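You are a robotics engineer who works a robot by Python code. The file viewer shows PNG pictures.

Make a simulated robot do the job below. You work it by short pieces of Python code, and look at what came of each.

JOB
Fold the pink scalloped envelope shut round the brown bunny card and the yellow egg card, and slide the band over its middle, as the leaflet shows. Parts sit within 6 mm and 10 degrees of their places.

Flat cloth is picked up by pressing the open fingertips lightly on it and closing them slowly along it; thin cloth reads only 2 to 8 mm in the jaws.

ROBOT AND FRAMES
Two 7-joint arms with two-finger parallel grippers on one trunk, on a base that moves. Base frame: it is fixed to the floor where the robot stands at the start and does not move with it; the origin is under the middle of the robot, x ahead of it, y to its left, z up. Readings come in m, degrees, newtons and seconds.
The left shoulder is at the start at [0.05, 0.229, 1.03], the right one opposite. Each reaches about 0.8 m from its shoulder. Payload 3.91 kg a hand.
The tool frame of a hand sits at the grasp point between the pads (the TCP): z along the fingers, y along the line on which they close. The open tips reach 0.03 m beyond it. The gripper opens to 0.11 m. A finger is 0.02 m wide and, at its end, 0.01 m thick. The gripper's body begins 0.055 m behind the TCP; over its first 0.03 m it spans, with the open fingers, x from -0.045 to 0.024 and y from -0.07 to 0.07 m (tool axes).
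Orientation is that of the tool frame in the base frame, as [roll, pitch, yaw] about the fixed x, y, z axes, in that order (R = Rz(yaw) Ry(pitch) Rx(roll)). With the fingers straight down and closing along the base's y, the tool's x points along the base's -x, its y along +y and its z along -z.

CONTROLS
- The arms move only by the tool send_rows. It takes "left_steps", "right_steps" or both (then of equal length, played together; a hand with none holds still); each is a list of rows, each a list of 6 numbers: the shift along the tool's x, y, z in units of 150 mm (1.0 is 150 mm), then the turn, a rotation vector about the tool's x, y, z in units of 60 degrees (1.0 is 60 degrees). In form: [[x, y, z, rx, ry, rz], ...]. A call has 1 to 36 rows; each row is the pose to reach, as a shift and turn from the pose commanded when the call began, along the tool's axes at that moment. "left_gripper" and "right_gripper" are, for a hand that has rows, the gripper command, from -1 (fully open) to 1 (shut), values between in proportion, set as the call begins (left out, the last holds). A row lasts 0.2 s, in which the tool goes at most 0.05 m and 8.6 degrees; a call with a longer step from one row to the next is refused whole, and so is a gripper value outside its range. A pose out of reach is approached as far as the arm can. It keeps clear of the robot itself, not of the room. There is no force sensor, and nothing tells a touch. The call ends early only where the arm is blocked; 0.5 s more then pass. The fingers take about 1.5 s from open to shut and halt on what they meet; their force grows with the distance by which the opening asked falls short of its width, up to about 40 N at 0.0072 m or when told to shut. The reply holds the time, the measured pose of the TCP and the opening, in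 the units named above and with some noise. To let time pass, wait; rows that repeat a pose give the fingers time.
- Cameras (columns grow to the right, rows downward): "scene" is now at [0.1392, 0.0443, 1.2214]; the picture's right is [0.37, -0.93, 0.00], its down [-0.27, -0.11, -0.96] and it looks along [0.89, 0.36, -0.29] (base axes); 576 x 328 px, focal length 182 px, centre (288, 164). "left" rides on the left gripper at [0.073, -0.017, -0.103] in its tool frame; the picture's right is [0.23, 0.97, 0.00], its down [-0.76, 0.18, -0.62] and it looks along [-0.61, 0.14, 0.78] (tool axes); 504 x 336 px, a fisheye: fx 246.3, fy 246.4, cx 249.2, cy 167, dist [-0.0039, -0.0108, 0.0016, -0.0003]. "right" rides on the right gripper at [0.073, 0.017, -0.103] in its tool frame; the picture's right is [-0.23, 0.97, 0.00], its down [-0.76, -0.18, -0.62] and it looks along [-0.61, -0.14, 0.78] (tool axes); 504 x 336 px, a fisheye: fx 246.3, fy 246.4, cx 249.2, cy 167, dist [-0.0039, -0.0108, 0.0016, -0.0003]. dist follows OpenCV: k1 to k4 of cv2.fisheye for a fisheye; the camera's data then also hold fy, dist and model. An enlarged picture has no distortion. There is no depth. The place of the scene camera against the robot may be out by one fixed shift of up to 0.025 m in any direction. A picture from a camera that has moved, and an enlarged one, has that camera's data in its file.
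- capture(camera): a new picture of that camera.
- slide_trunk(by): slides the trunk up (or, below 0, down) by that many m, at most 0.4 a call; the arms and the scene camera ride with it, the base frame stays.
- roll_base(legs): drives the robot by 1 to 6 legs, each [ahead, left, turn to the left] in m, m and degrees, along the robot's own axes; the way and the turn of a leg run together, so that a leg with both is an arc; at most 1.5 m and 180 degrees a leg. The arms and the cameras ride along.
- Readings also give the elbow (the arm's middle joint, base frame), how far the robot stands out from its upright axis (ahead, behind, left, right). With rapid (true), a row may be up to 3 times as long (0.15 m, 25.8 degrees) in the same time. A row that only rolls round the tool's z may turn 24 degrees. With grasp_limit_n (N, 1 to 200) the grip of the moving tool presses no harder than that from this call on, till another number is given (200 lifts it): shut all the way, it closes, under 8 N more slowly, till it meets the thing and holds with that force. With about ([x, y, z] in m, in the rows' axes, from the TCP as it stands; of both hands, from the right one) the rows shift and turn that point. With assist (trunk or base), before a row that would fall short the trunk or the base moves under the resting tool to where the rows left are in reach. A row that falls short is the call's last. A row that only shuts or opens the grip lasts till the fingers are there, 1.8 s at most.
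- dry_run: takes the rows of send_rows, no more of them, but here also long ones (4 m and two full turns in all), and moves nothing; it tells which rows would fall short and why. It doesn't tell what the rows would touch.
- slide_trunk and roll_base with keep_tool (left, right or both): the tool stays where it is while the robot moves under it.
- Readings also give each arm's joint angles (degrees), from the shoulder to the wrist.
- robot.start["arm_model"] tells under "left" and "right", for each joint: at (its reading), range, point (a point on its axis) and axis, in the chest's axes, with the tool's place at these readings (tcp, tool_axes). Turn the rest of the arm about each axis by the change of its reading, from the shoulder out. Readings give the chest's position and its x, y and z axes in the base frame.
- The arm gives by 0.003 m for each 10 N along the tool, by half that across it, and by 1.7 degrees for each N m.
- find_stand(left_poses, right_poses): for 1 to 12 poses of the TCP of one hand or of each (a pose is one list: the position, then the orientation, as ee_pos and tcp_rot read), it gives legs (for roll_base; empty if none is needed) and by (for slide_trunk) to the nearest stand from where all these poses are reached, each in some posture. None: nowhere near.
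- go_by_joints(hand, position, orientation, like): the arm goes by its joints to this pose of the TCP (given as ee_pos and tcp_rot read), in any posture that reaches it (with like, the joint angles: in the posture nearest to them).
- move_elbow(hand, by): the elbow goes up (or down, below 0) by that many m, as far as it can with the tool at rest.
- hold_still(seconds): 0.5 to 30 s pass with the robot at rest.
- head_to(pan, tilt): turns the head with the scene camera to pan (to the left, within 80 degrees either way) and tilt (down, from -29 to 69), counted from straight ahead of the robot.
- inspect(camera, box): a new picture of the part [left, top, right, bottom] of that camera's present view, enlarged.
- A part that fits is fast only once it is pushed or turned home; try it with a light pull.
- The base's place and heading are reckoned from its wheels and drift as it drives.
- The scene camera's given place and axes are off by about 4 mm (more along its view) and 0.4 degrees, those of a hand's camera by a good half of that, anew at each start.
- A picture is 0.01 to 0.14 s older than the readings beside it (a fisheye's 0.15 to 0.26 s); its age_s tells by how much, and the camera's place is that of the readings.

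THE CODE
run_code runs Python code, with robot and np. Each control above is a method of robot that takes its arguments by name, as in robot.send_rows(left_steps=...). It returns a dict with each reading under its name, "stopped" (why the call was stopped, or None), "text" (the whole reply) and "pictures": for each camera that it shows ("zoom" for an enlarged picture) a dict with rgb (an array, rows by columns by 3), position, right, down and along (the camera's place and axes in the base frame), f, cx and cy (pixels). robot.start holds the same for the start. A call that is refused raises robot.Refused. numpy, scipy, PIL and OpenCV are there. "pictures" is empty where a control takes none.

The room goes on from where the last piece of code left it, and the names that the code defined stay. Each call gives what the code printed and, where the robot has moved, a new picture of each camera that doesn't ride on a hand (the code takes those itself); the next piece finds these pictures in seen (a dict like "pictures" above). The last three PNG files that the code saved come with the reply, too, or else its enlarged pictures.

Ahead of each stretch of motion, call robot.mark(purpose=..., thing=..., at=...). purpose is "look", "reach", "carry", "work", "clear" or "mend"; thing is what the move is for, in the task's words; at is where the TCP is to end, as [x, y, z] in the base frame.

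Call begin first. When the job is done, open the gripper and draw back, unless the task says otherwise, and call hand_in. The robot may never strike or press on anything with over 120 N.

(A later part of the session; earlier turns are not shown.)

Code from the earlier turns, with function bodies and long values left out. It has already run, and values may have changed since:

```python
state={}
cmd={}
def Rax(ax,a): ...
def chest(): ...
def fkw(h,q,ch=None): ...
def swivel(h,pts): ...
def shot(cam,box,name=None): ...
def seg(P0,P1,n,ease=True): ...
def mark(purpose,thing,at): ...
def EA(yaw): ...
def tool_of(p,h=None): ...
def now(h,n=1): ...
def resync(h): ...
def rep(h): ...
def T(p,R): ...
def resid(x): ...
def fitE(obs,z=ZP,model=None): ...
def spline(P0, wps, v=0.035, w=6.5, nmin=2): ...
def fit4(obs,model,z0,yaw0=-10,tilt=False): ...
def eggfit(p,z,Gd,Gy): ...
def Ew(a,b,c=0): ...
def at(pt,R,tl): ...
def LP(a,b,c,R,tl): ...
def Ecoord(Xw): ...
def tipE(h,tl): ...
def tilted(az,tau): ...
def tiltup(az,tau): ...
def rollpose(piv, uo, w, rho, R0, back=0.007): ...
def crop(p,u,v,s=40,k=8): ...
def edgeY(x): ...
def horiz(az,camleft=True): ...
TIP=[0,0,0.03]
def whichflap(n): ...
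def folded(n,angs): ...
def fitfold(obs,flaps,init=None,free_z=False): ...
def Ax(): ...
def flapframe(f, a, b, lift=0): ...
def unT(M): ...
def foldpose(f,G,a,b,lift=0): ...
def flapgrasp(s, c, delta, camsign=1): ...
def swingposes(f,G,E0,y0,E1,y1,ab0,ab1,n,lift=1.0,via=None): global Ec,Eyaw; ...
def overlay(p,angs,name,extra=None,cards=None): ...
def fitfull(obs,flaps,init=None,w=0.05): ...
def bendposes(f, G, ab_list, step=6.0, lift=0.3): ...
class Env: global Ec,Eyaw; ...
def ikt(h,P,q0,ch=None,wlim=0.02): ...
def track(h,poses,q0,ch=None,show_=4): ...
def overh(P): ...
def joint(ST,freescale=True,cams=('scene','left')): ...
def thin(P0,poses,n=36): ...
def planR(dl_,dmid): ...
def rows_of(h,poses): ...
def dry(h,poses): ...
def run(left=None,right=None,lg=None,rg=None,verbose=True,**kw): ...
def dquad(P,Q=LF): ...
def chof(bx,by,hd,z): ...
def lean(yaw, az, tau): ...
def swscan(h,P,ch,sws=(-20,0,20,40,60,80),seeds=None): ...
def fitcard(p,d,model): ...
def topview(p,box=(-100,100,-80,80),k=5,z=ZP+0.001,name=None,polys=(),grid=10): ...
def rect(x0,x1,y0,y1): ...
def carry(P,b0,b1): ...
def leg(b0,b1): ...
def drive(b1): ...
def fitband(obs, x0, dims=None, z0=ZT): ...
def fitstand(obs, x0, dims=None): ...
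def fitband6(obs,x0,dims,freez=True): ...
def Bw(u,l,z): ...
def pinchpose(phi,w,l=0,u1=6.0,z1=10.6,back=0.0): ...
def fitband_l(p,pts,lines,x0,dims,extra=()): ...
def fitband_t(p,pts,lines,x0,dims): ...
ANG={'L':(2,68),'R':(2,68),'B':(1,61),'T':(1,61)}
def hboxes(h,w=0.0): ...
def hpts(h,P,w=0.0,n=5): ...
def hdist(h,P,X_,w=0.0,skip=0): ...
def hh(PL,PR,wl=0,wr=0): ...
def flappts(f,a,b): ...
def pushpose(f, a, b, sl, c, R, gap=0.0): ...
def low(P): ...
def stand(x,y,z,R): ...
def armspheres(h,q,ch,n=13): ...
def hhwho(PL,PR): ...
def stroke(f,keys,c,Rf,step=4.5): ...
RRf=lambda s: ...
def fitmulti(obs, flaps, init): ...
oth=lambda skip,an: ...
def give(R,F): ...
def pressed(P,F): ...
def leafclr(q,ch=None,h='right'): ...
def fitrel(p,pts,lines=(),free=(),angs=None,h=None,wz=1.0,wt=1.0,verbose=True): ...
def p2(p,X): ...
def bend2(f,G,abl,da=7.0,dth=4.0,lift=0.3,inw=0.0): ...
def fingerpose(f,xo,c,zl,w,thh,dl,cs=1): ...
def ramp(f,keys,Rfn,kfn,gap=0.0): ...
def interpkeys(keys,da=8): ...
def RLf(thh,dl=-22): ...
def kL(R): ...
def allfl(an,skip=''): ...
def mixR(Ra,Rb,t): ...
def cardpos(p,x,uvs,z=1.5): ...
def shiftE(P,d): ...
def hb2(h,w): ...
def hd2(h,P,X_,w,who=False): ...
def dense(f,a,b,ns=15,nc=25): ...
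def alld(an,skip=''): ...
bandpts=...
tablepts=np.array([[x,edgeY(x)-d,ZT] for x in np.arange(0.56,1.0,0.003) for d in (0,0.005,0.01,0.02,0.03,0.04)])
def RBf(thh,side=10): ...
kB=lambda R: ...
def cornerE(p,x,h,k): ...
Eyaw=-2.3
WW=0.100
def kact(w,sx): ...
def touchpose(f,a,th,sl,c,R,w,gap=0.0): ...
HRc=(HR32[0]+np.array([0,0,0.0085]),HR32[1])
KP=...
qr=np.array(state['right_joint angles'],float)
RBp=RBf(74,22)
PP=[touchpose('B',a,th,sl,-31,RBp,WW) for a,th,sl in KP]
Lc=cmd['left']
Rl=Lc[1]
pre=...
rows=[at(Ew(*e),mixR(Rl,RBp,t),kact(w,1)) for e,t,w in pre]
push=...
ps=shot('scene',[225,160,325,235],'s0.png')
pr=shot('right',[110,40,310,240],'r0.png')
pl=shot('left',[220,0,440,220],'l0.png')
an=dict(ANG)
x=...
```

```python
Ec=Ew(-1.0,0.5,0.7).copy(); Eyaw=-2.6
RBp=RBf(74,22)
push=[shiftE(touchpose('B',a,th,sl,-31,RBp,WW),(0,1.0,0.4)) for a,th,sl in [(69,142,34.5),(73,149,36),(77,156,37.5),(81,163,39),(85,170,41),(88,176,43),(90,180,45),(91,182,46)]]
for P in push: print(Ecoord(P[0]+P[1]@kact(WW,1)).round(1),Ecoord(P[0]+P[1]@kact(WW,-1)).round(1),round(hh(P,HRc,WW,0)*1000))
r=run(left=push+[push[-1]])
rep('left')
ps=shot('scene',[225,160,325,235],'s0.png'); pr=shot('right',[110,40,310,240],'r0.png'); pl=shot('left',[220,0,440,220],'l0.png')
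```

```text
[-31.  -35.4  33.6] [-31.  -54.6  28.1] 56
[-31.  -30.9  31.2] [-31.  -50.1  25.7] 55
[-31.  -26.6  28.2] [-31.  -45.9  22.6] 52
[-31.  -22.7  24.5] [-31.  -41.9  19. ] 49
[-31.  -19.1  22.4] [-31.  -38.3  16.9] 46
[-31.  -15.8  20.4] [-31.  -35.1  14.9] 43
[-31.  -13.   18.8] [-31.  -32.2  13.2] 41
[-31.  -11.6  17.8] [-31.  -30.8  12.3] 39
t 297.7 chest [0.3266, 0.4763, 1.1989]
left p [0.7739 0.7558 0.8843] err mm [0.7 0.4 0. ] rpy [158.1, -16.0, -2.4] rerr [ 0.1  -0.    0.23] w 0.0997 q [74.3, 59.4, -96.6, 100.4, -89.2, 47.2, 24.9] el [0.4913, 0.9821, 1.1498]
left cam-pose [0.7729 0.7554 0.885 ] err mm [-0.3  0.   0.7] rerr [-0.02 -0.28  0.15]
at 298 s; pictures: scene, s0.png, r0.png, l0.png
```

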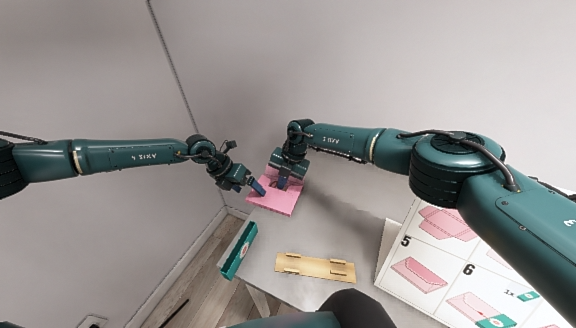

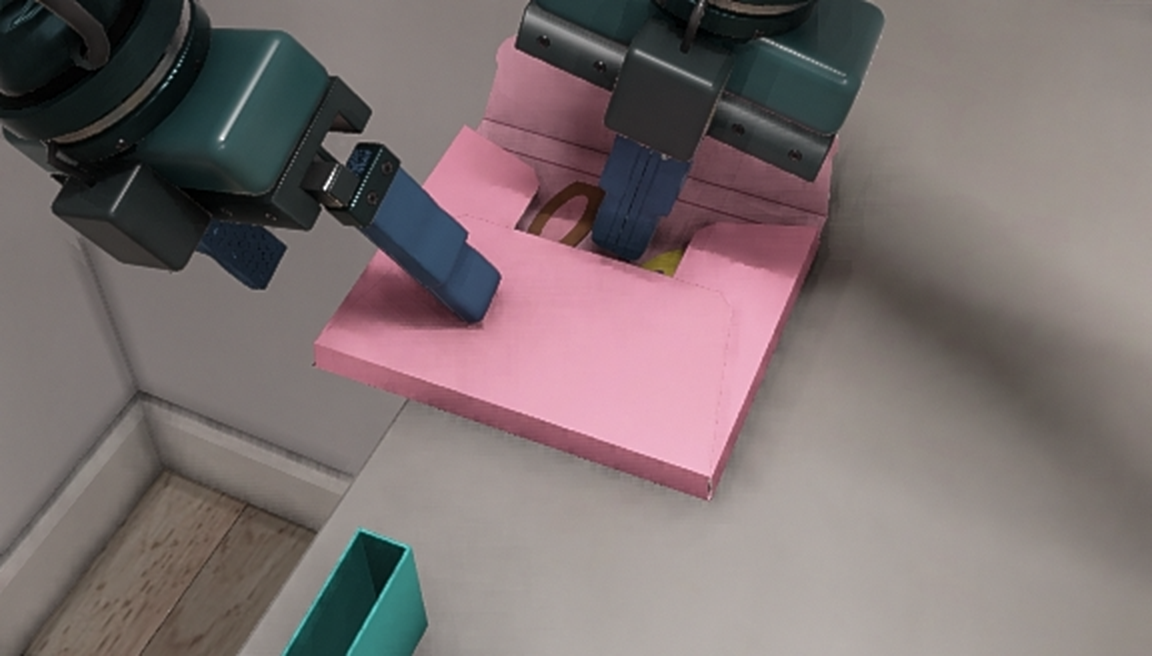

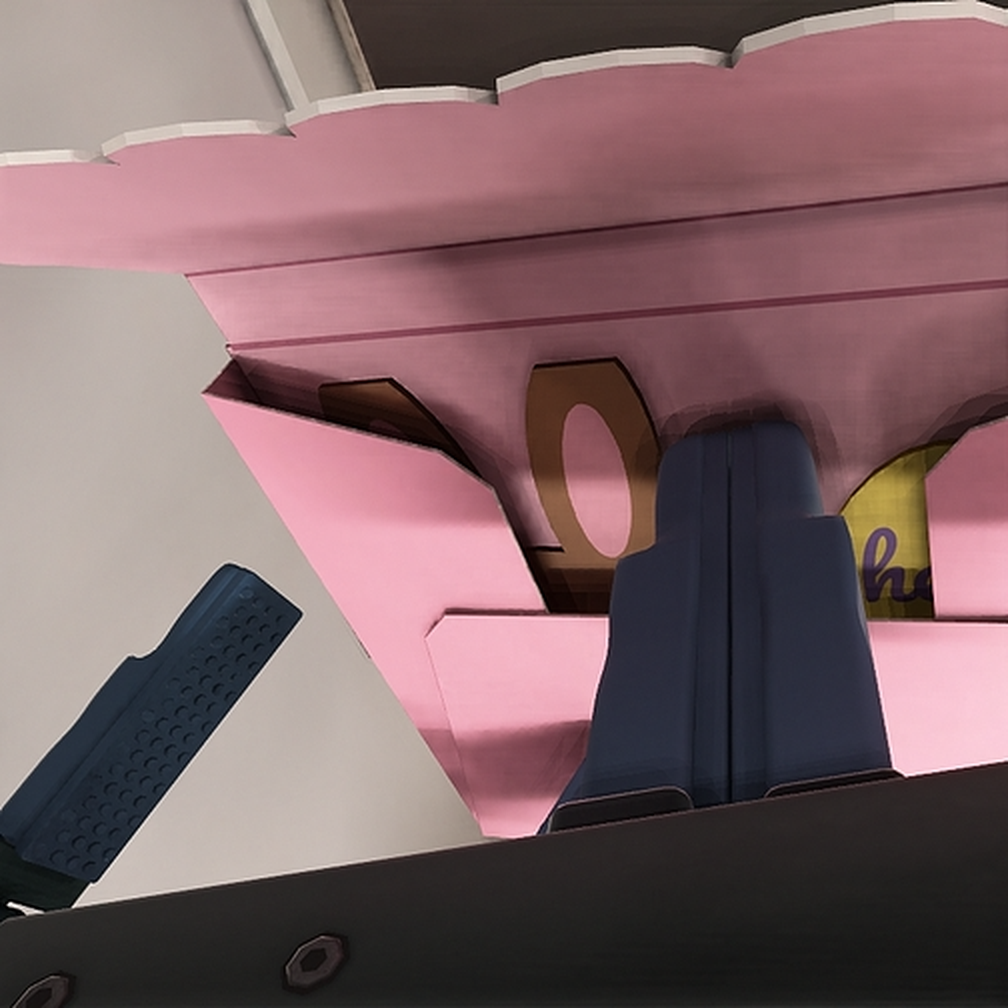

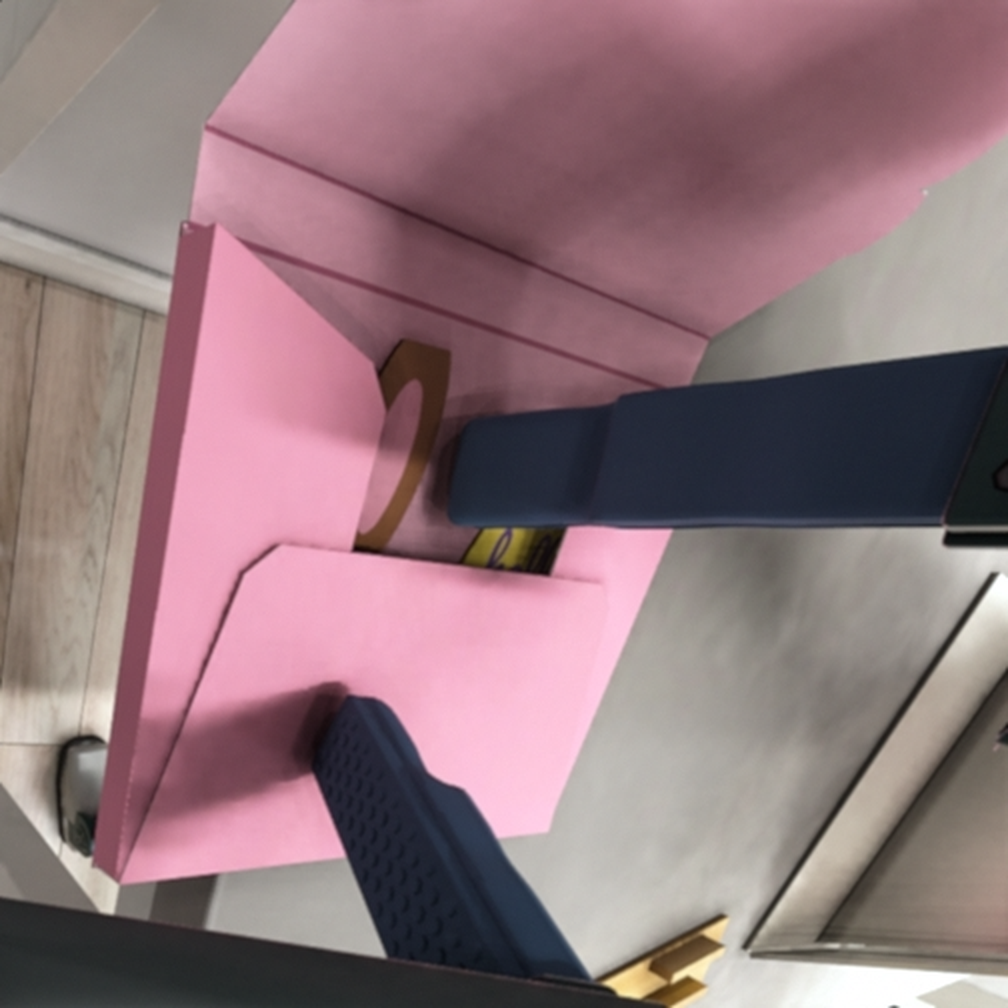

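```python
an=dict(ANG); an['B']=(90,92); an['L']=(88,92); an['R']=(88,92)
x2,an2=fitrel(ps,{'BR':(710,500),'BL':(314,366),'gBR':(707,477),'gBL':(314,344),'gRb':(713,477),'bf0':(733,304),'bf1':(722,291),'rf3':(713,223),'rf2':(693,234),'gRt':(818,228),'lf2':(538,193),'lf3':(533,170),'gLt':(466,126),'gTL':(482,119)},
   [],['La','Lb','Ra','Rb','Ba','Bb'],angs=an)
x,an3,dL=fitrel(pl,{'TL':(184,222),'gTL':(207,126),'gTR':(709,339),'gBL':(121,884),'gBR':(549,831),'bf3':(243,573),'bf2':(277,545),'bf1':(602,583),'lf3':(377,366),'lf2':(385,409),'gLt':(216,225),'BL':(92,866),(-11.0,53.7,1.5):(449,352)},
  [('TL','TR',(655,385))],['La','Lb','Ba','Bb'],angs=an,h='left',wz=0.3,wt=0.5)
dB=cornerE(pl,x,'left',kact(WW,-1))
x,an4,dR=fitrel(pr,{'TL':(228,346),'iLt':(235,360),'gLt':(202,393),'gTL':(187,275),'lf3':(441,451),'lf2':(494,489),'bf2':(444,615),'bf3':(426,637),'rf2':(925,476),'rf3':(971,427),(-11.0,53.7,1.5):(616,360)},
  [('TL','TR',(1005,285)),('gTL','gTR',(1005,183)),('bf1','bf2',(1005,622))],['La','Lb','Ra','Rb','Ba','Bb'],angs=an,h='right',wz=0.3,wt=0.5)
```

```text
dE [-0.36 -0.75  0.49 -0.17  0.16  0.14] angles {'La': 94.8, 'Lb': 87.7, 'Ra': 95.7, 'Rb': 84.8, 'Ba': 93.5, 'Bb': 84.4} sd [0.4 0.7 0.9 0.2 0.3 0.3 3.8 4.5 2.9 3.1 3.1 2.8] rms 0.82
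dE [-1.86  0.95  2.16 -0.21  0.52  0.21] angles {'La': 92.8, 'Lb': 86.0, 'Ba': 95.7, 'Bb': 85.0} sd [0.3 0.2 0.3 0.1 0.2 0.2 2.3 2.  1.4 1.4] rms 0.98
tip in E [-75.5 -17.5  -4.4] cmd tip [-77.4 -16.   -2.9] diff [ 1.9 -1.5 -1.5]
corner (z over table) [-29.1 -31.9  11.7] cmd [-31.  -30.8  12.3]
dE [ 2.25  0.99 -2.06 -0.59  0.52  0.48] angles {'La': 93.1, 'Lb': 86.0, 'Ra': 95.0, 'Rb': 84.3, 'Ba': 94.7, 'Bb': 84.6} sd [0.6 0.4 1.  0.2 0.6 0.4 1.8 2.  2.7 2.6 2.6 2.9] rms 0.87
tip in E [ 3.9 31.7  4.2] cmd tip [ 3.4 32.  -6. ] diff [ 0.5 -0.3 10.2]
at 298 s; pictures: none, as the robot has not moved
```

```python
ANG['L']=(93,86); ANG['R']=(95,84.5); ANG['B']=(95,85)
Ec=Ew(-0.6,0.3,0.7).copy(); Eyaw=-2.9
qr=np.array(state['right_joint angles'],float); PLc=cmd['left']
for az,tau,x_ in ((-80,16,6),(-68,16,7),(-55,17,7)):
    RB_=lean(Eyaw,az,tau); HB=stand(x_,-33,12.5,RB_)
    Rc=cmd['right']; Rfree=(Rc[0]+np.array([0,0,0.009]),Rc[1])
    pp=seg(Rc,Rfree,2)+spline(Rfree,[at(Ew(6,28,22),Rc[1],TIP),at(Ew(x_+2,-5,30),mixR(Rc[1],RB_,0.5),TIP),(HB[0]+np.array([0,0,0.007]),RB_),HB],v=0.014,w=4)
    qq=track('right',pp,qr); print(az,tau,[round(leafclr(q),3) for q in qq[::2]],[round(hh(PLc,P,WW,0)*1000) for P in pp],[hd2('right',P,dense('B',95,85),0) for P in pp][2:7])
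```

```text
max err 0.0 at 5/10 margins [80. 12. 36. 41. 87. 50. 92.] end [  89.   -4. -111.   71.  -77.   55.   80.]
-80 16 [0.03, 0.03, 0.03, 0.032, 0.033] [39, 39, 38, 36, 30, 24, 22, 20, 18, 16] [np.float64(7.1), np.float64(9.0), np.float64(11.8), np.float64(13.5), np.float64(14.1)]
max err 0.0 at 5/10 margins [81. 12. 37. 41. 90. 50. 96.] end [  88.   -4. -110.   67.  -74.   58.   76.]
-68 16 [0.03, 0.03, 0.03, 0.03, 0.03] [39, 39, 38, 36, 31, 24, 23, 20, 18, 15] [np.float64(7.1), np.float64(9.0), np.float64(11.8), np.float64(13.3), np.float64(13.8)]
max err 0.0 at 5/10 margins [ 82.  12.  39.  41.  94.  50. 100.] end [  86.   -6. -108.   62.  -70.   63.   72.]
-55 17 [0.03, 0.03, 0.03, 0.029, 0.028] [39, 39, 38, 36, 31, 25, 23, 20, 16, 14] [np.float64(7.1), np.float64(8.9), np.float64(11.8), np.float64(13.1), np.float64(13.6)]
at 298 s; pictures: none, as the robot has not moved
```

```python
RB_=lean(Eyaw,-80,16); HB=stand(6,-33,12.5,RB_); HBp=pressed(stand(6,-33,10.2,RB_),[0,0,-16])
Rc=cmd['right']; Rfree=(Rc[0]+np.array([0,0,0.009]),Rc[1])
PRh=seg(Rc,Rfree,2)+spline(Rfree,[at(Ew(6,28,22),Rc[1],TIP),at(Ew(8,-5,30),mixR(Rc[1],RB_,0.5),TIP),(HB[0]+np.array([0,0,0.007]),RB_),HB],v=0.014,w=4)+seg(HB,HBp,3)
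def RTf(thh,side=22): return Rax(EA(Eyaw)[:,0],-(90-thh))@lean(Eyaw,90+Eyaw,side)
kT=lambda R: kact(WW,-1)
KT=interpkeys([(0,-60,76,6.0),(40,-59,77,3.8),(70,-48,79,2.8),(95,-36,80,2.6),(118,-26,80,2.6)],da=7)
ST_=ramp('T',KT,RTf,kT); T0=ramp('T',[KT[0]],RTf,kT,gap=19.0)[0]
def maxx(P,w): return hpts('left',P,w)[:,0].max()
for k,P in zip(KT,ST_): print(k.round(1),Ecoord(P[0]+P[1]@kT(0)).round(1),'table',hd2('left',P,tablepts,WW),'hh',round(hh(P,HB,WW,0)*1000),'maxx %.3f'%maxx(P,WW))
Lc=cmd['left']; k1=kT(0)
wp=[shiftE(Lc,(-3,1,10)), at(Ew(-55,15,32),mixR(Lc[1],T0[1],0.35),k1), at(Ew(-92,62,24),mixR(Lc[1],T0[1],0.8),k1), at(Ew(-90,90,8),T0[1],k1), at(Ew(-74,93,-3),T0[1],k1), T0]
PL=spline(Lc,wp,v=0.016,w=4)
for P in PL: print(Ecoord(P[0]+P[1]@k1).round(0),'T',hd2('left',P,dense('T',*ANG['T']),WW,1),'tab',hd2('left',P,tablepts,WW),'hh',round(hh(P,HB,WW,0)*1000),'maxx %.3f'%maxx(P,WW))
ql=track('left',PL+ST_,np.array(state['left_joint angles'],float))
print(dry('left',thin(None,PL+ST_,36)))
```

```text
[  0. -60.  76.   6.] [-60.   70.7  -5.9] table 20.8 hh 97 maxx 1.013
[  6.9 -59.8  76.2   5.6] [-59.8  70.8  -4. ] table 20.5 hh 96 maxx 1.013
[ 13.9 -59.7  76.3   5.2] [-59.7  70.7  -2. ] table 20.4 hh 95 maxx 1.013
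[ 20.8 -59.5  76.5   4.9] [-59.5  70.4  -0.1] table 20.4 hh 94 maxx 1.012
[ 27.8 -59.3  76.7   4.5] [-59.3  69.9   1.7] table 20.5 hh 93 maxx 1.011
[ 34.7 -59.1  76.9   4.1] [-59.1  69.2   3.5] table 20.6 hh 92 maxx 1.010
[ 41.6 -58.4  77.1   3.7] [-58.4  68.3   5.1] table 20.2 hh 90 maxx 1.009
[ 48.6 -55.9  77.6   3.5] [-55.9  67.3   6.5] table 18.1 hh 87 maxx 1.007
[ 55.5 -53.3  78.    3.3] [-53.3  66.2   7.8] table 16.3 hh 84 maxx 1.005
[ 62.5 -50.8  78.5   3.1] [-50.8  64.9   8.9] table 14.7 hh 81 maxx 1.002
[ 69.4 -48.2  79.    2.8] [-48.2  63.5   9.8] table 13.4 hh 78 maxx 1.000
[ 76.4 -45.   79.3   2.7] [-45.   62.   10.4] table 12.0 hh 75 maxx 0.998
[ 83.3 -41.6  79.5   2.7] [-41.6  60.7  10.7] table 11.0 hh 72 maxx 0.996
[ 90.2 -38.3  79.8   2.6] [-38.3  59.4  10.9] table 10.1 hh 69 maxx 0.994
[ 97.2 -35.1  80.    2.6] [-35.1  58.1  10.9] table 8.9 hh 67 maxx 0.992
[104.1 -32.   80.    2.6] [-32.   56.9  10.7] table 7.6 hh 65 maxx 0.990
[111.1 -29.   80.    2.6] [-29.   55.6  10.4] table 7.1 hh 63 maxx 0.989
[118.  -26.   80.    2.6] [-26.   54.4   9.9] table 6.6 hh 62 maxx 0.988
[-33. -31.  22.] T (np.float64(87.6), 0) tab 21.6 hh 14 maxx 0.857
[-36. -27.  25.] T (np.float64(84.9), 0) tab 25.5 hh 16 maxx 0.864
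[-41. -16.  28.] T (np.float64(75.7), 0) tab 29.6 hh 19 maxx 0.879
[-48.  -0.  31.] T (np.float64(62.2), 0) tab 34.2 hh 25 maxx 0.900
[-55.  15.  32.] T (np.float64(48.5), 0) tab 38.2 hh 33 maxx 0.921
[-66.  28.  32.] T (np.float64(36.4), 0) tab 43.1 hh 49 maxx 0.940
[-79.  40.  30.] T (np.float64(24.7), 0) tab 50.7 hh 69 maxx 0.960
[-89.  53.  27.] T (np.float64(14.5), 0) tab 57.2 hh 87 maxx 0.980
[-92.  66.  23.] T (np.float64(10.8), 0) tab 58.2 hh 101 maxx 1.000
[-92.  82.  15.] T (np.float64(10.1), 0) tab 55.6 hh 116 maxx 1.022
[-90.  90.   7.] T (np.float64(14.3), 0) tab 52.1 hh 125 maxx 1.034
[-79.  93.  -1.] T (np.float64(10.2), 1) tab 40.8 hh 123 maxx 1.036
[-69.  93.  -5.] T (np.float64(8.7), 1) tab 30.2 hh 119 maxx 1.035
[-60.  90.  -6.] T (np.float64(4.7), 1) tab 21.5 hh 114 maxx 1.032
max err 21.2 at 11/32 margins [ 92.  33.  51.   5.  76.  23. 148.] end [ 76.  28. -93.  47. -69.  81.   8.]
left hand would fall short: row 10, 11, 12, 13, 14, 15, 16 (row 10: the arm is stretched; short by 0.01 m and 1.0 degrees; another posture of the arm reaches the last pose; with assist the robot looks for a place from which the rows are in reach)
at 298 s; pictures: scene
```

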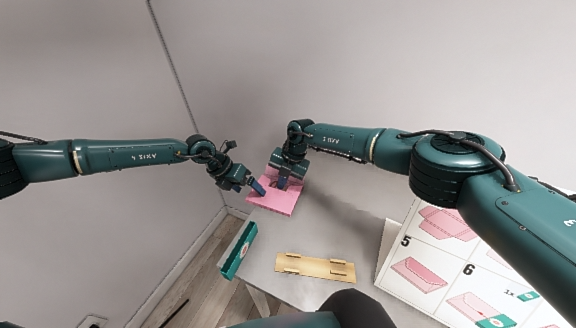

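```python
KT=interpkeys([(0,-60,83,6.5),(40,-59,83,3.8),(70,-48,82,2.8),(95,-36,81,2.6),(118,-26,80,2.6)],da=7)
ST_=ramp('T',KT,RTf,kT); RT0=RTf(85); T0=at(Ew(-62,95,-6),RT0,k1)
wp=[shiftE(Lc,(-3,1,10)), at(Ew(-55,15,32),mixR(Lc[1],RT0,0.35),k1), at(Ew(-92,62,22),mixR(Lc[1],RT0,0.8),k1), at(Ew(-89,90,6),RT0,k1), at(Ew(-75,96,-3),RT0,k1), T0]
PL=spline(Lc,wp,v=0.016,w=4)
for P in PL: print(Ecoord(P[0]+P[1]@k1).round(0),'T',hd2('left',P,dense('T',*ANG['T']),WW,1),'tab',hd2('left',P,tablepts,WW),'hh',round(hh(P,HB,WW,0)*1000),'maxx %.3f'%maxx(P,WW))
ql=track('left',PL+ST_,np.array(state['left_joint angles'],float)); print(ql[10:16].round(0))
print(dry('left',thin(None,PL+ST_,36)))
```

```text
[-33. -31.  21.] T (np.float64(87.6), 0) tab 21.4 hh 14 maxx 0.857
[-36. -27.  25.] T (np.float64(85.1), 0) tab 25.4 hh 16 maxx 0.863
[-41. -17.  28.] T (np.float64(76.4), 0) tab 29.5 hh 19 maxx 0.877
[-47.  -1.  31.] T (np.float64(63.4), 0) tab 34.1 hh 24 maxx 0.896
[-55.  14.  32.] T (np.float64(49.8), 0) tab 38.0 hh 32 maxx 0.915
[-65.  27.  31.] T (np.float64(38.0), 0) tab 42.4 hh 46 maxx 0.932
[-78.  39.  29.] T (np.float64(26.1), 0) tab 49.4 hh 64 maxx 0.949
[-88.  51.  25.] T (np.float64(16.0), 0) tab 56.2 hh 80 maxx 0.965
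[-92.  64.  21.] T (np.float64(10.9), 0) tab 58.1 hh 92 maxx 0.983
[-92.  79.  14.] T (np.float64(9.7), 0) tab 55.5 hh 104 maxx 1.002
[-89.  89.   7.] T (np.float64(13.1), 0) tab 51.7 hh 114 maxx 1.016
[-81.  95.  -0.] T (np.float64(8.7), 1) tab 42.7 hh 115 maxx 1.021
[-71.  96.  -4.] T (np.float64(6.8), 1) tab 32.3 hh 111 maxx 1.022
[-62.  95.  -6.] T (np.float64(2.5), 1) tab 23.7 hh 107 maxx 1.020
max err 2.9 at 11/32 margins [ 93.  34.  51.   5.  76.  29. 148.] end [ 76.  27. -93.  47. -68.  81.   8.]
[[ 76.  16. -91.  13. -67.  86. -15.]
 [ 75.  13. -91.   7. -68.  85. -17.]
 [ 75.  12. -91.   7. -68.  85. -16.]
 [ 75.  11. -91.   8. -68.  85. -15.]
 [ 75.  24. -92.  34. -68.  81.  -3.]
 [ 75.  24. -92.  34. -68.  81.  -3.]]
left hand would fall short: row 12, 13 (row 12: the arm is stretched; short by 0.012 m and 0.0 degrees; another posture of the arm reaches the last pose; with assist the robot looks for a place from which the rows are in reach)
at 298 s; pictures: scene
```

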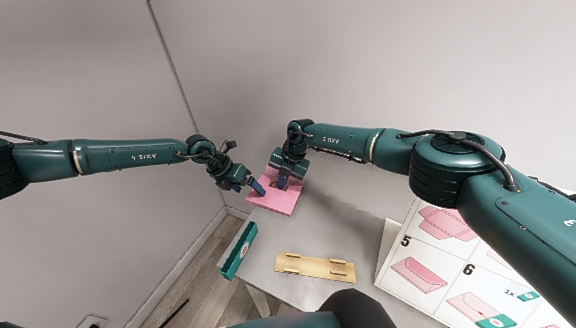

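```python
KT=interpkeys([(0,-60,85,6.5),(40,-59,83,3.8),(70,-48,82,2.8),(95,-36,81,2.6),(118,-26,80,2.6)],da=7)
ST_=ramp('T',KT,RTf,kT); RT0=RTf(93); T0=at(Ew(-62,100,-4),RTf(92),k1)
wp=[shiftE(Lc,(-3,1,10)), at(Ew(-55,15,32),mixR(Lc[1],RT0,0.35),k1), at(Ew(-92,62,22),mixR(Lc[1],RT0,0.8),k1), at(Ew(-88,94,8),RT0,k1), at(Ew(-75,101,-1),RT0,k1), T0]
PL=spline(Lc,wp,v=0.016,w=4)
for P in PL[6:]: print(Ecoord(P[0]+P[1]@k1).round(0),'T',hd2('left',P,dense('T',*ANG['T']),WW,1),'tab',hd2('left',P,tablepts,WW),'hh',round(hh(P,HB,WW,0)*1000),'maxx %.3f'%maxx(P,WW))
print([round(hh(P,HB,WW,0)*1000) for P in PL[:6]])
ent=seg(T0,ST_[0],5)
ql=track('left',PL+ent+ST_[1:],np.array(state['left_joint angles'],float)); print(ql[10:20].round(0))
print(len(PL+ent+ST_[1:]),dry('left',(PL+ent+ST_[1:])[:36]))
```

```text
[-78.  40.  29.] T (np.float64(26.3), 0) tab 49.7 hh 63 maxx 0.943
[-89.  52.  25.] T (np.float64(16.6), 0) tab 56.5 hh 78 maxx 0.958
[-92.  66.  21.] T (np.float64(11.4), 0) tab 58.0 hh 88 maxx 0.974
[-91.  81.  15.] T (np.float64(9.4), 0) tab 55.5 hh 99 maxx 0.991
[-88.  93.   9.] T (np.float64(13.4), 0) tab 51.5 hh 107 maxx 1.005
[-81. 100.   2.] T (np.float64(8.9), 1) tab 42.8 hh 109 maxx 1.011
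[-71. 101.  -2.] T (np.float64(6.0), 1) tab 32.6 hh 105 maxx 1.012
[-62. 100.  -4.] T (np.float64(1.3), 1) tab 23.7 hh 101 maxx 1.012
[14, 16, 19, 24, 32, 45]
max err 0.0 at 10/36 margins [ 93.  48.  51.  32.  76.  34. 148.] end [ 76.  27. -94.  47. -68.  81.   8.]
[[ 76.  29. -90.  38. -69.  74.  -7.]
 [ 75.  26. -90.  34. -69.  74.  -8.]
 [ 75.  25. -91.  34. -69.  74.  -7.]
 [ 75.  25. -91.  35. -69.  73.  -6.]
 [ 75.  25. -91.  35. -69.  74.  -5.]
 [ 75.  26. -91.  36. -69.  75.  -4.]
 [ 75.  26. -92.  37. -69.  76.  -3.]
 [ 75.  26. -92.  38. -69.  78.  -2.]
 [ 75.  27. -92.  38. -69.  78.  -2.]
 [ 75.  26. -92.  38. -69.  79.  -2.]]
36 every row is in reach
at 298 s; pictures: scene
```

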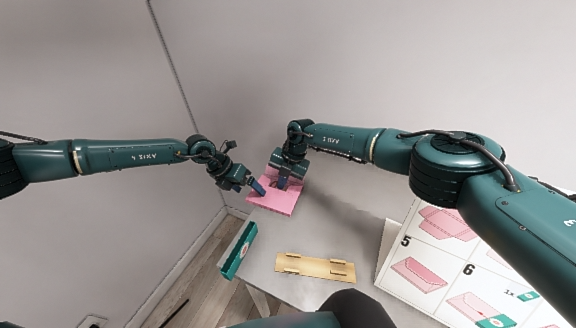

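```python
T0=at(Ew(-64,102,-4),RTf(92),k1)
wp=[shiftE(Lc,(-4,1,9)), at(Ew(-56,15,32),mixR(Lc[1],RT0,0.35),k1), at(Ew(-92,62,22),mixR(Lc[1],RT0,0.8),k1), at(Ew(-89,95,8),RT0,k1), at(Ew(-77,103,-1),RT0,k1), T0]
PL=spline(Lc,wp,v=0.016,w=4)
mark('work','bottom flap of the envelope (hold it shut)',HB[0])
r=run(right=PRh)
print('leaf',leafclr(np.array(state['right_joint angles'])))
rep('right')
ps=shot('scene',[225,160,325,235],'s0.png'); pl=shot('left',[220,0,440,220],'l0.png')
```

```text
t 300.6 chest [0.327, 0.478, 1.1982]
right p [0.7609 0.6532 0.9006] err mm [-0.3 -1.3  2.7] rpy [-164.3, 3.4, -2.3] rerr [ 0.08 -0.13  0.11] w 0.0002 q [91.5, -4.7, -114.9, 71.3, -73.1, 52.0, 79.1] el [0.7038, 0.3282, 1.1974]
leaf 0.038510049613097674
right cam-pose [0.7623 0.6517 0.9021] err mm [ 1.  -2.8  4.3] rerr [ 0.09 -0.02  0.1 ]
at 301 s; pictures: scene, s0.png, l0.png
```

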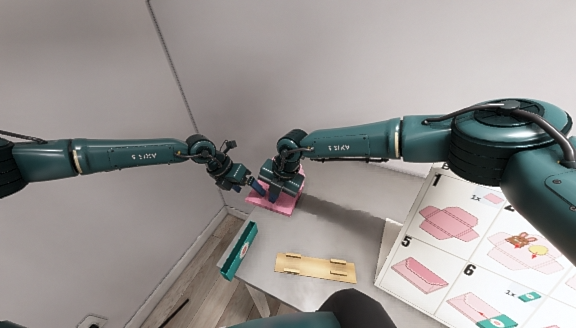

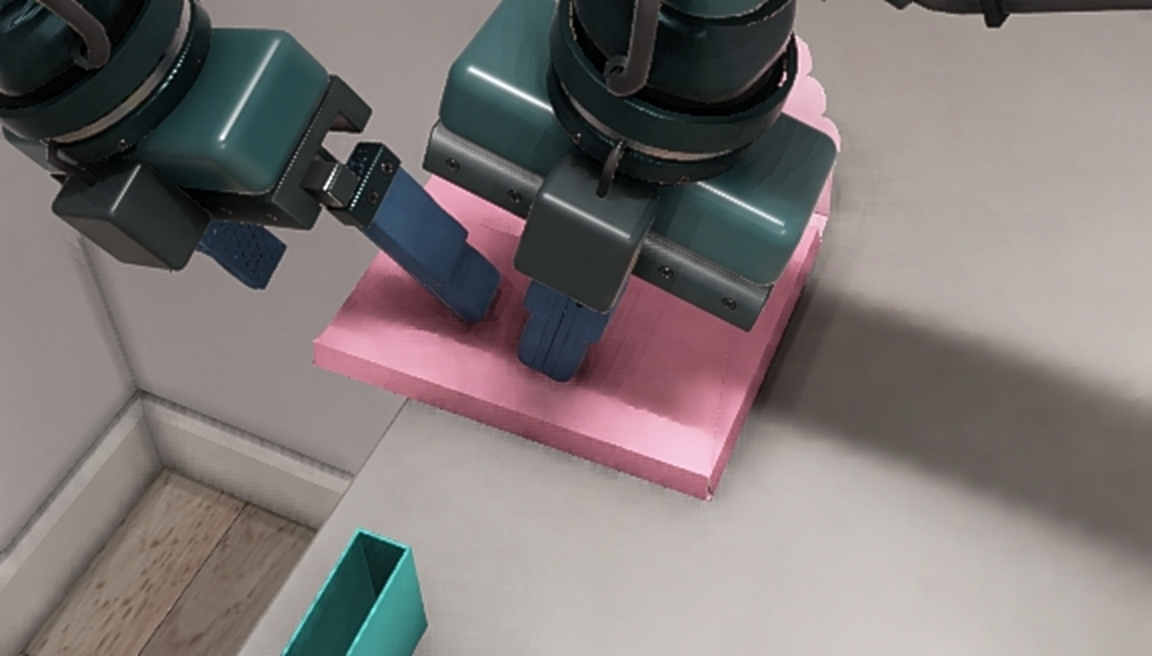

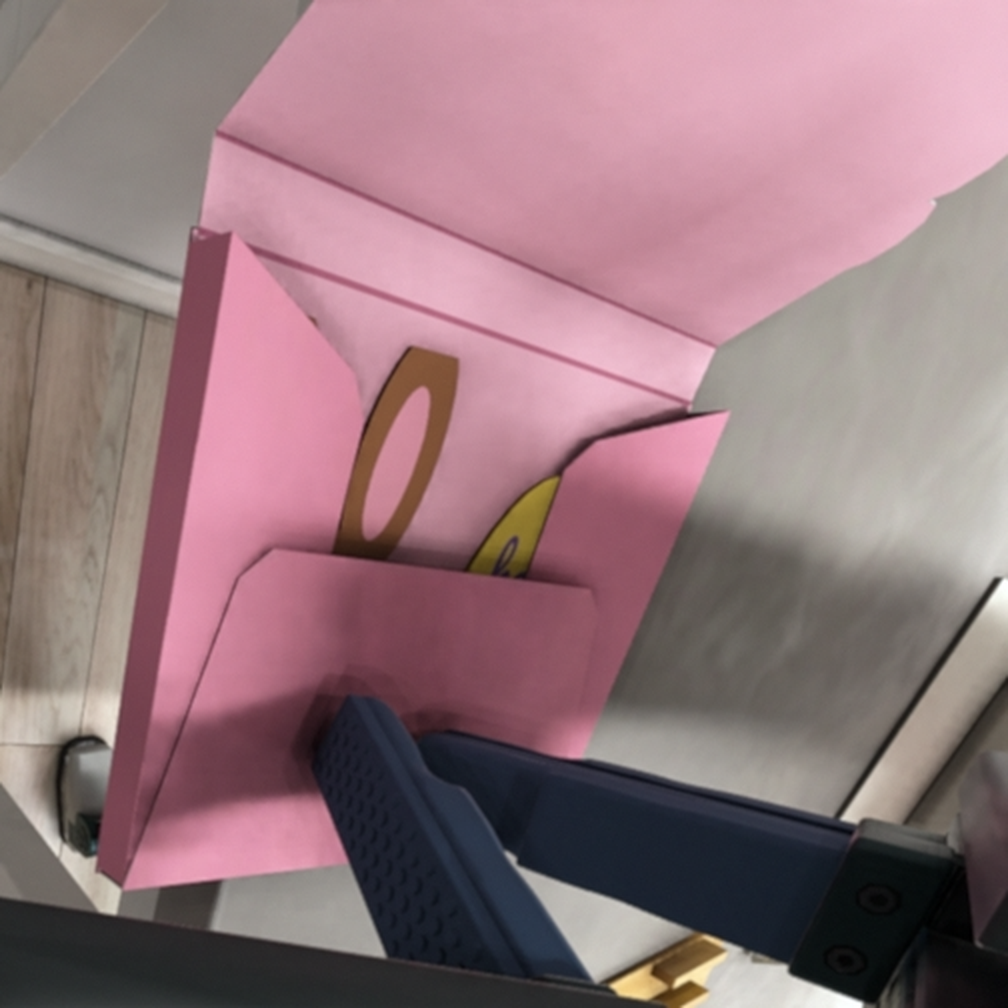

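```python
an=dict(ANG)
x,an3,dL=fitrel(pl,{'TL':(194,228),'gTL':(217,131),'gTR':(715,347),'TR':(691,406),'gBL':(123,889),'bf3':(238,577),'bf2':(272,549),'bf1':(590,589),'gLt':(231,232),'BL':(100,871),'gRt':(727,411),'rf3':(595,439),'rf2':(561,470),'lf3':(351,364)},
  [],['La','Lb','Ba','Bb','Ra','Rb'],angs=an,h='left',wz=0.3,wt=0.5)
print('ear',cardpos(pl,x,[(411,347),(457,359)]))
mark('reach','scalloped top flap of the envelope',T0[0])
r=run(left=PL+[PL[-1]])
rep('left');rep('right')
ps=shot('scene',[225,145,325,220],'s0.png'); pr=shot('right',[100,10,340,250],'r0.png'); pl=shot('left',[220,0,440,220],'l0.png')
```

```text
dE [-0.67  0.    0.57 -0.31 -0.08  0.13] angles {'La': 95.6, 'Lb': 95.7, 'Ba': 93.3, 'Bb': 90.8, 'Ra': 103.9, 'Rb': 86.5} sd [0.3 0.2 0.4 0.1 0.3 0.2 2.5 2.2 1.5 1.5 4.  4.9] rms 1.01
tip in E [-76.5 -17.3  -5.6] cmd tip [-76.7 -16.7  -2.9] diff [ 0.2 -0.5 -2.6]
ear [[-24.2, 52.7], [-11.2, 53.1]]
t 304.4 chest [0.3278, 0.4772, 1.1992]
left p [0.9101 0.7837 0.8643] err mm [-0.8  1.5 -1.6] rpy [157.8, -2.1, -2.9] rerr [-0.2  -0.09 -0.01] w 0.0997 q [74.8, 24.2, -91.8, 33.2, -67.8, 73.2, -6.8] el [0.6193, 0.8482, 1.1215]
left cam-pose [0.9103 0.7834 0.8646] err mm [-0.6  1.3 -1.4] rerr [-0.2  -0.31 -0.  ]
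right cam-pose [0.7623 0.6521 0.9021] err mm [ 1.1 -2.5  4.2] rerr [ 0.12 -0.03  0.11]
at 304 s; pictures: scene, s0.png, r0.png, l0.png
```

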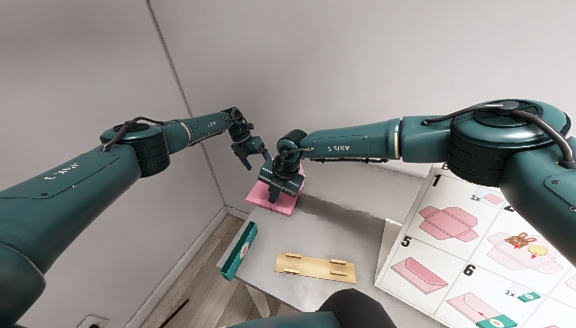

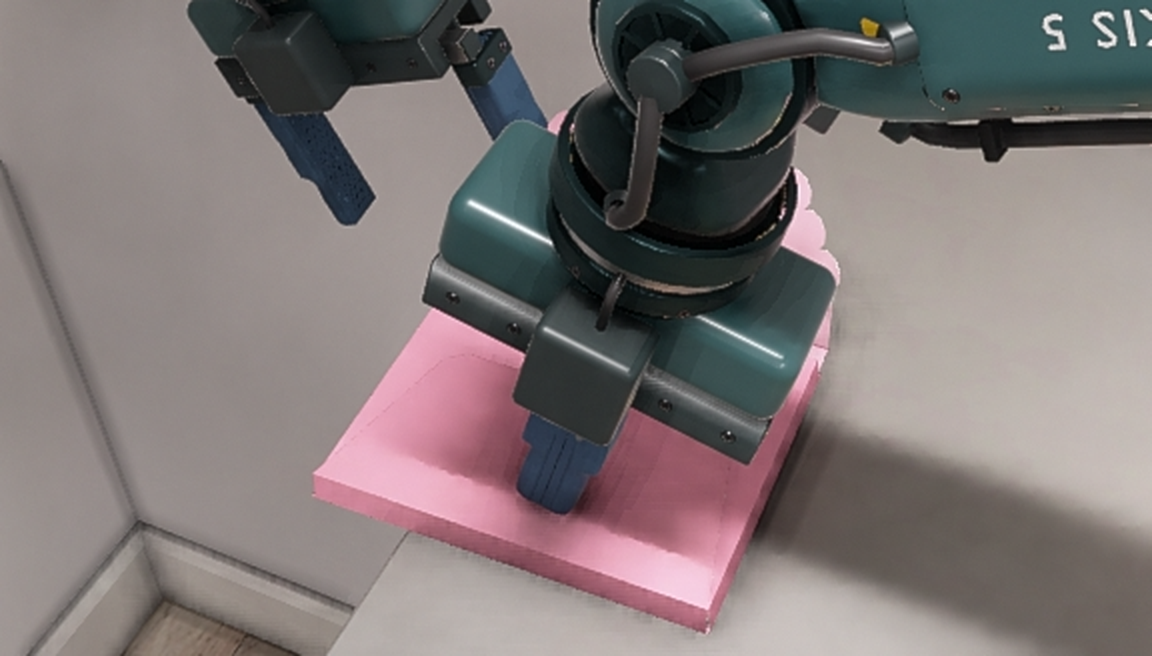

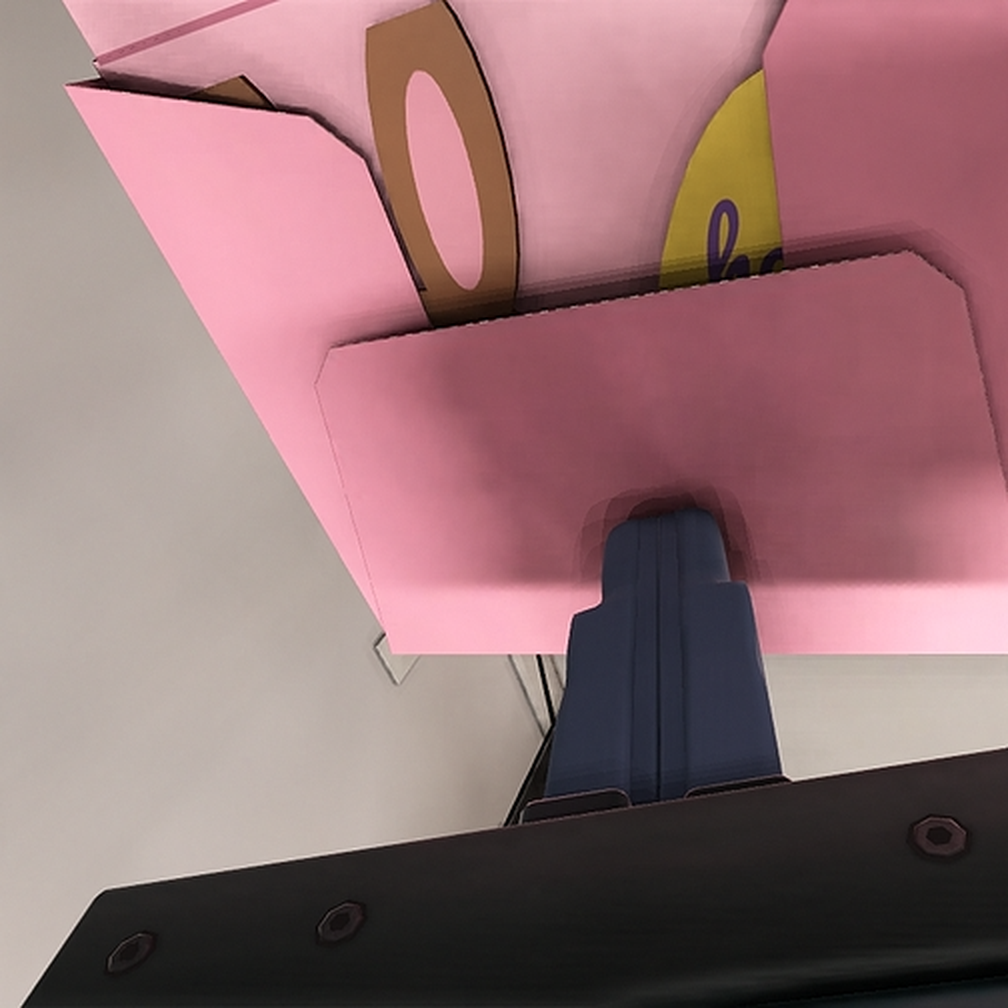

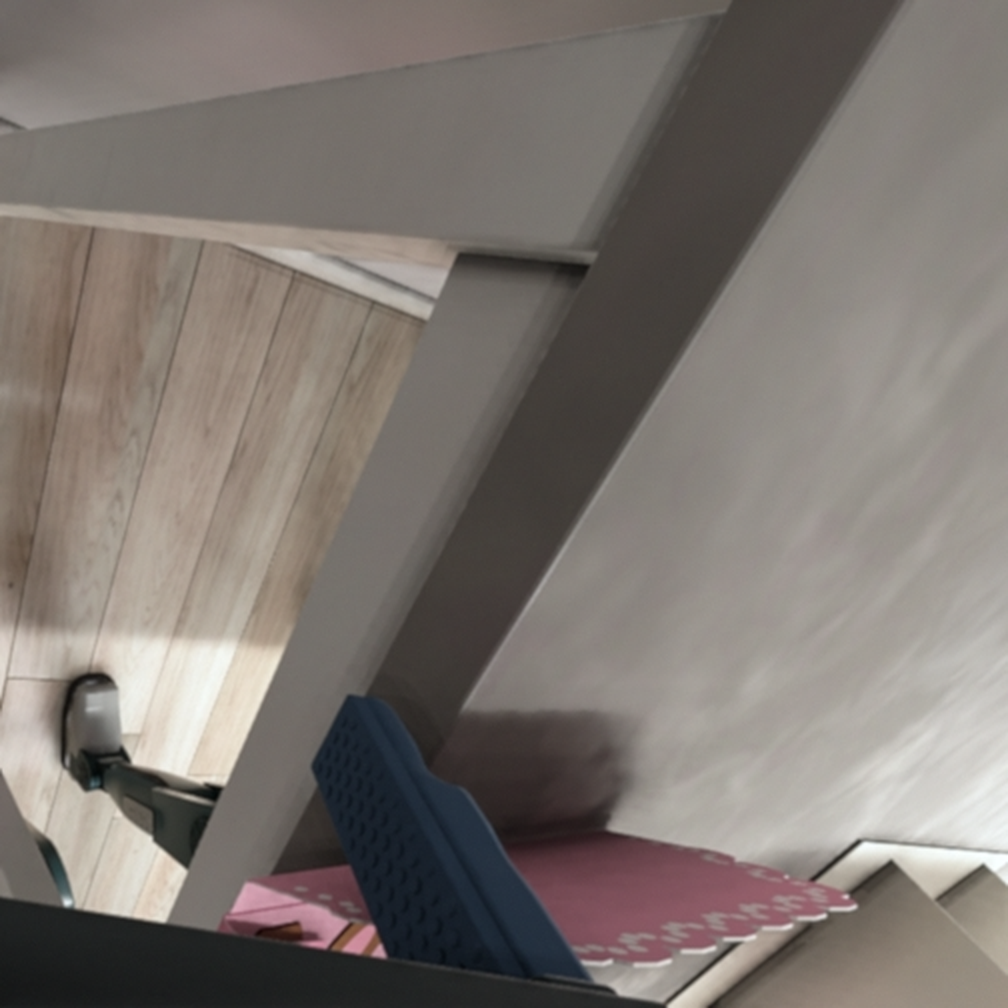

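```python
Ec=Ew(0.0,-0.2,0.7).copy(); Eyaw=-3.1
sweepT=np.vstack([dense('T',a,b) for a,b in [(9,77),(20,65),(30,61),(40,61),(50,61),(60,61),(70,61),(80,61),(90,61),(100,61),(110,61),(119,61)]])
print('T sweep vs right',hd2('right',HB,sweepT,0.0,1))
ST_=ramp('T',KT,RTf,kT)
STc=[shiftE(P,(1.0,-1.0*np.clip((k[0]-30)/50,0,1),1.3)) for k,P in zip(KT,ST_)]
ent=seg(cmd['left'],STc[0],6)
HB20=pressed(cmd['right'],[0,0,-6])
mark('work','scalloped top flap of the envelope',STc[-1][0])
rows=ent+STc[1:]
r=run(left=rows+[rows[-1]],right=seg(cmd['right'],HB20,3))
rep('left');rep('right')
ps=shot('scene',[225,150,325,225],'s0.png'); pr=shot('right',[100,0,340,240],'r0.png'); pl=shot('left',[220,40,440,260],'l0.png')
```

```text
T sweep vs right (np.float64(6.5), 0)
t 309.5 chest [0.3277, 0.477, 1.1992]
left p [0.8637 0.7442 0.8793] err mm [ 1.5 -1.2  0.4] rpy [157.8, 9.6, -2.4] rerr [-0.22 -0.39  0.73] w 0.0998 q [76.8, 27.9, -94.1, 47.8, -67.8, 80.1, 8.4] el [0.6124, 0.8663, 1.1338]
right p [0.7614 0.6557 0.9017] err mm [0.2 0.9 5.5] rpy [-164.2, 3.7, -2.0] rerr [0.19 0.16 0.4 ] w 0.0002 q [91.2, -5.0, -114.8, 70.8, -73.0, 52.0, 78.7] el [0.703, 0.3381, 1.1987]
left cam-pose [0.8635 0.7458 0.8808] err mm [1.3 0.5 1.9] rerr [-0.13 -0.54  0.74]
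right cam-pose [0.7613 0.6546 0.9006] err mm [ 0.1 -0.2  4.5] rerr [0.3  0.06 0.32]
at 309 s; pictures: scene, s0.png, r0.png, l0.png
```

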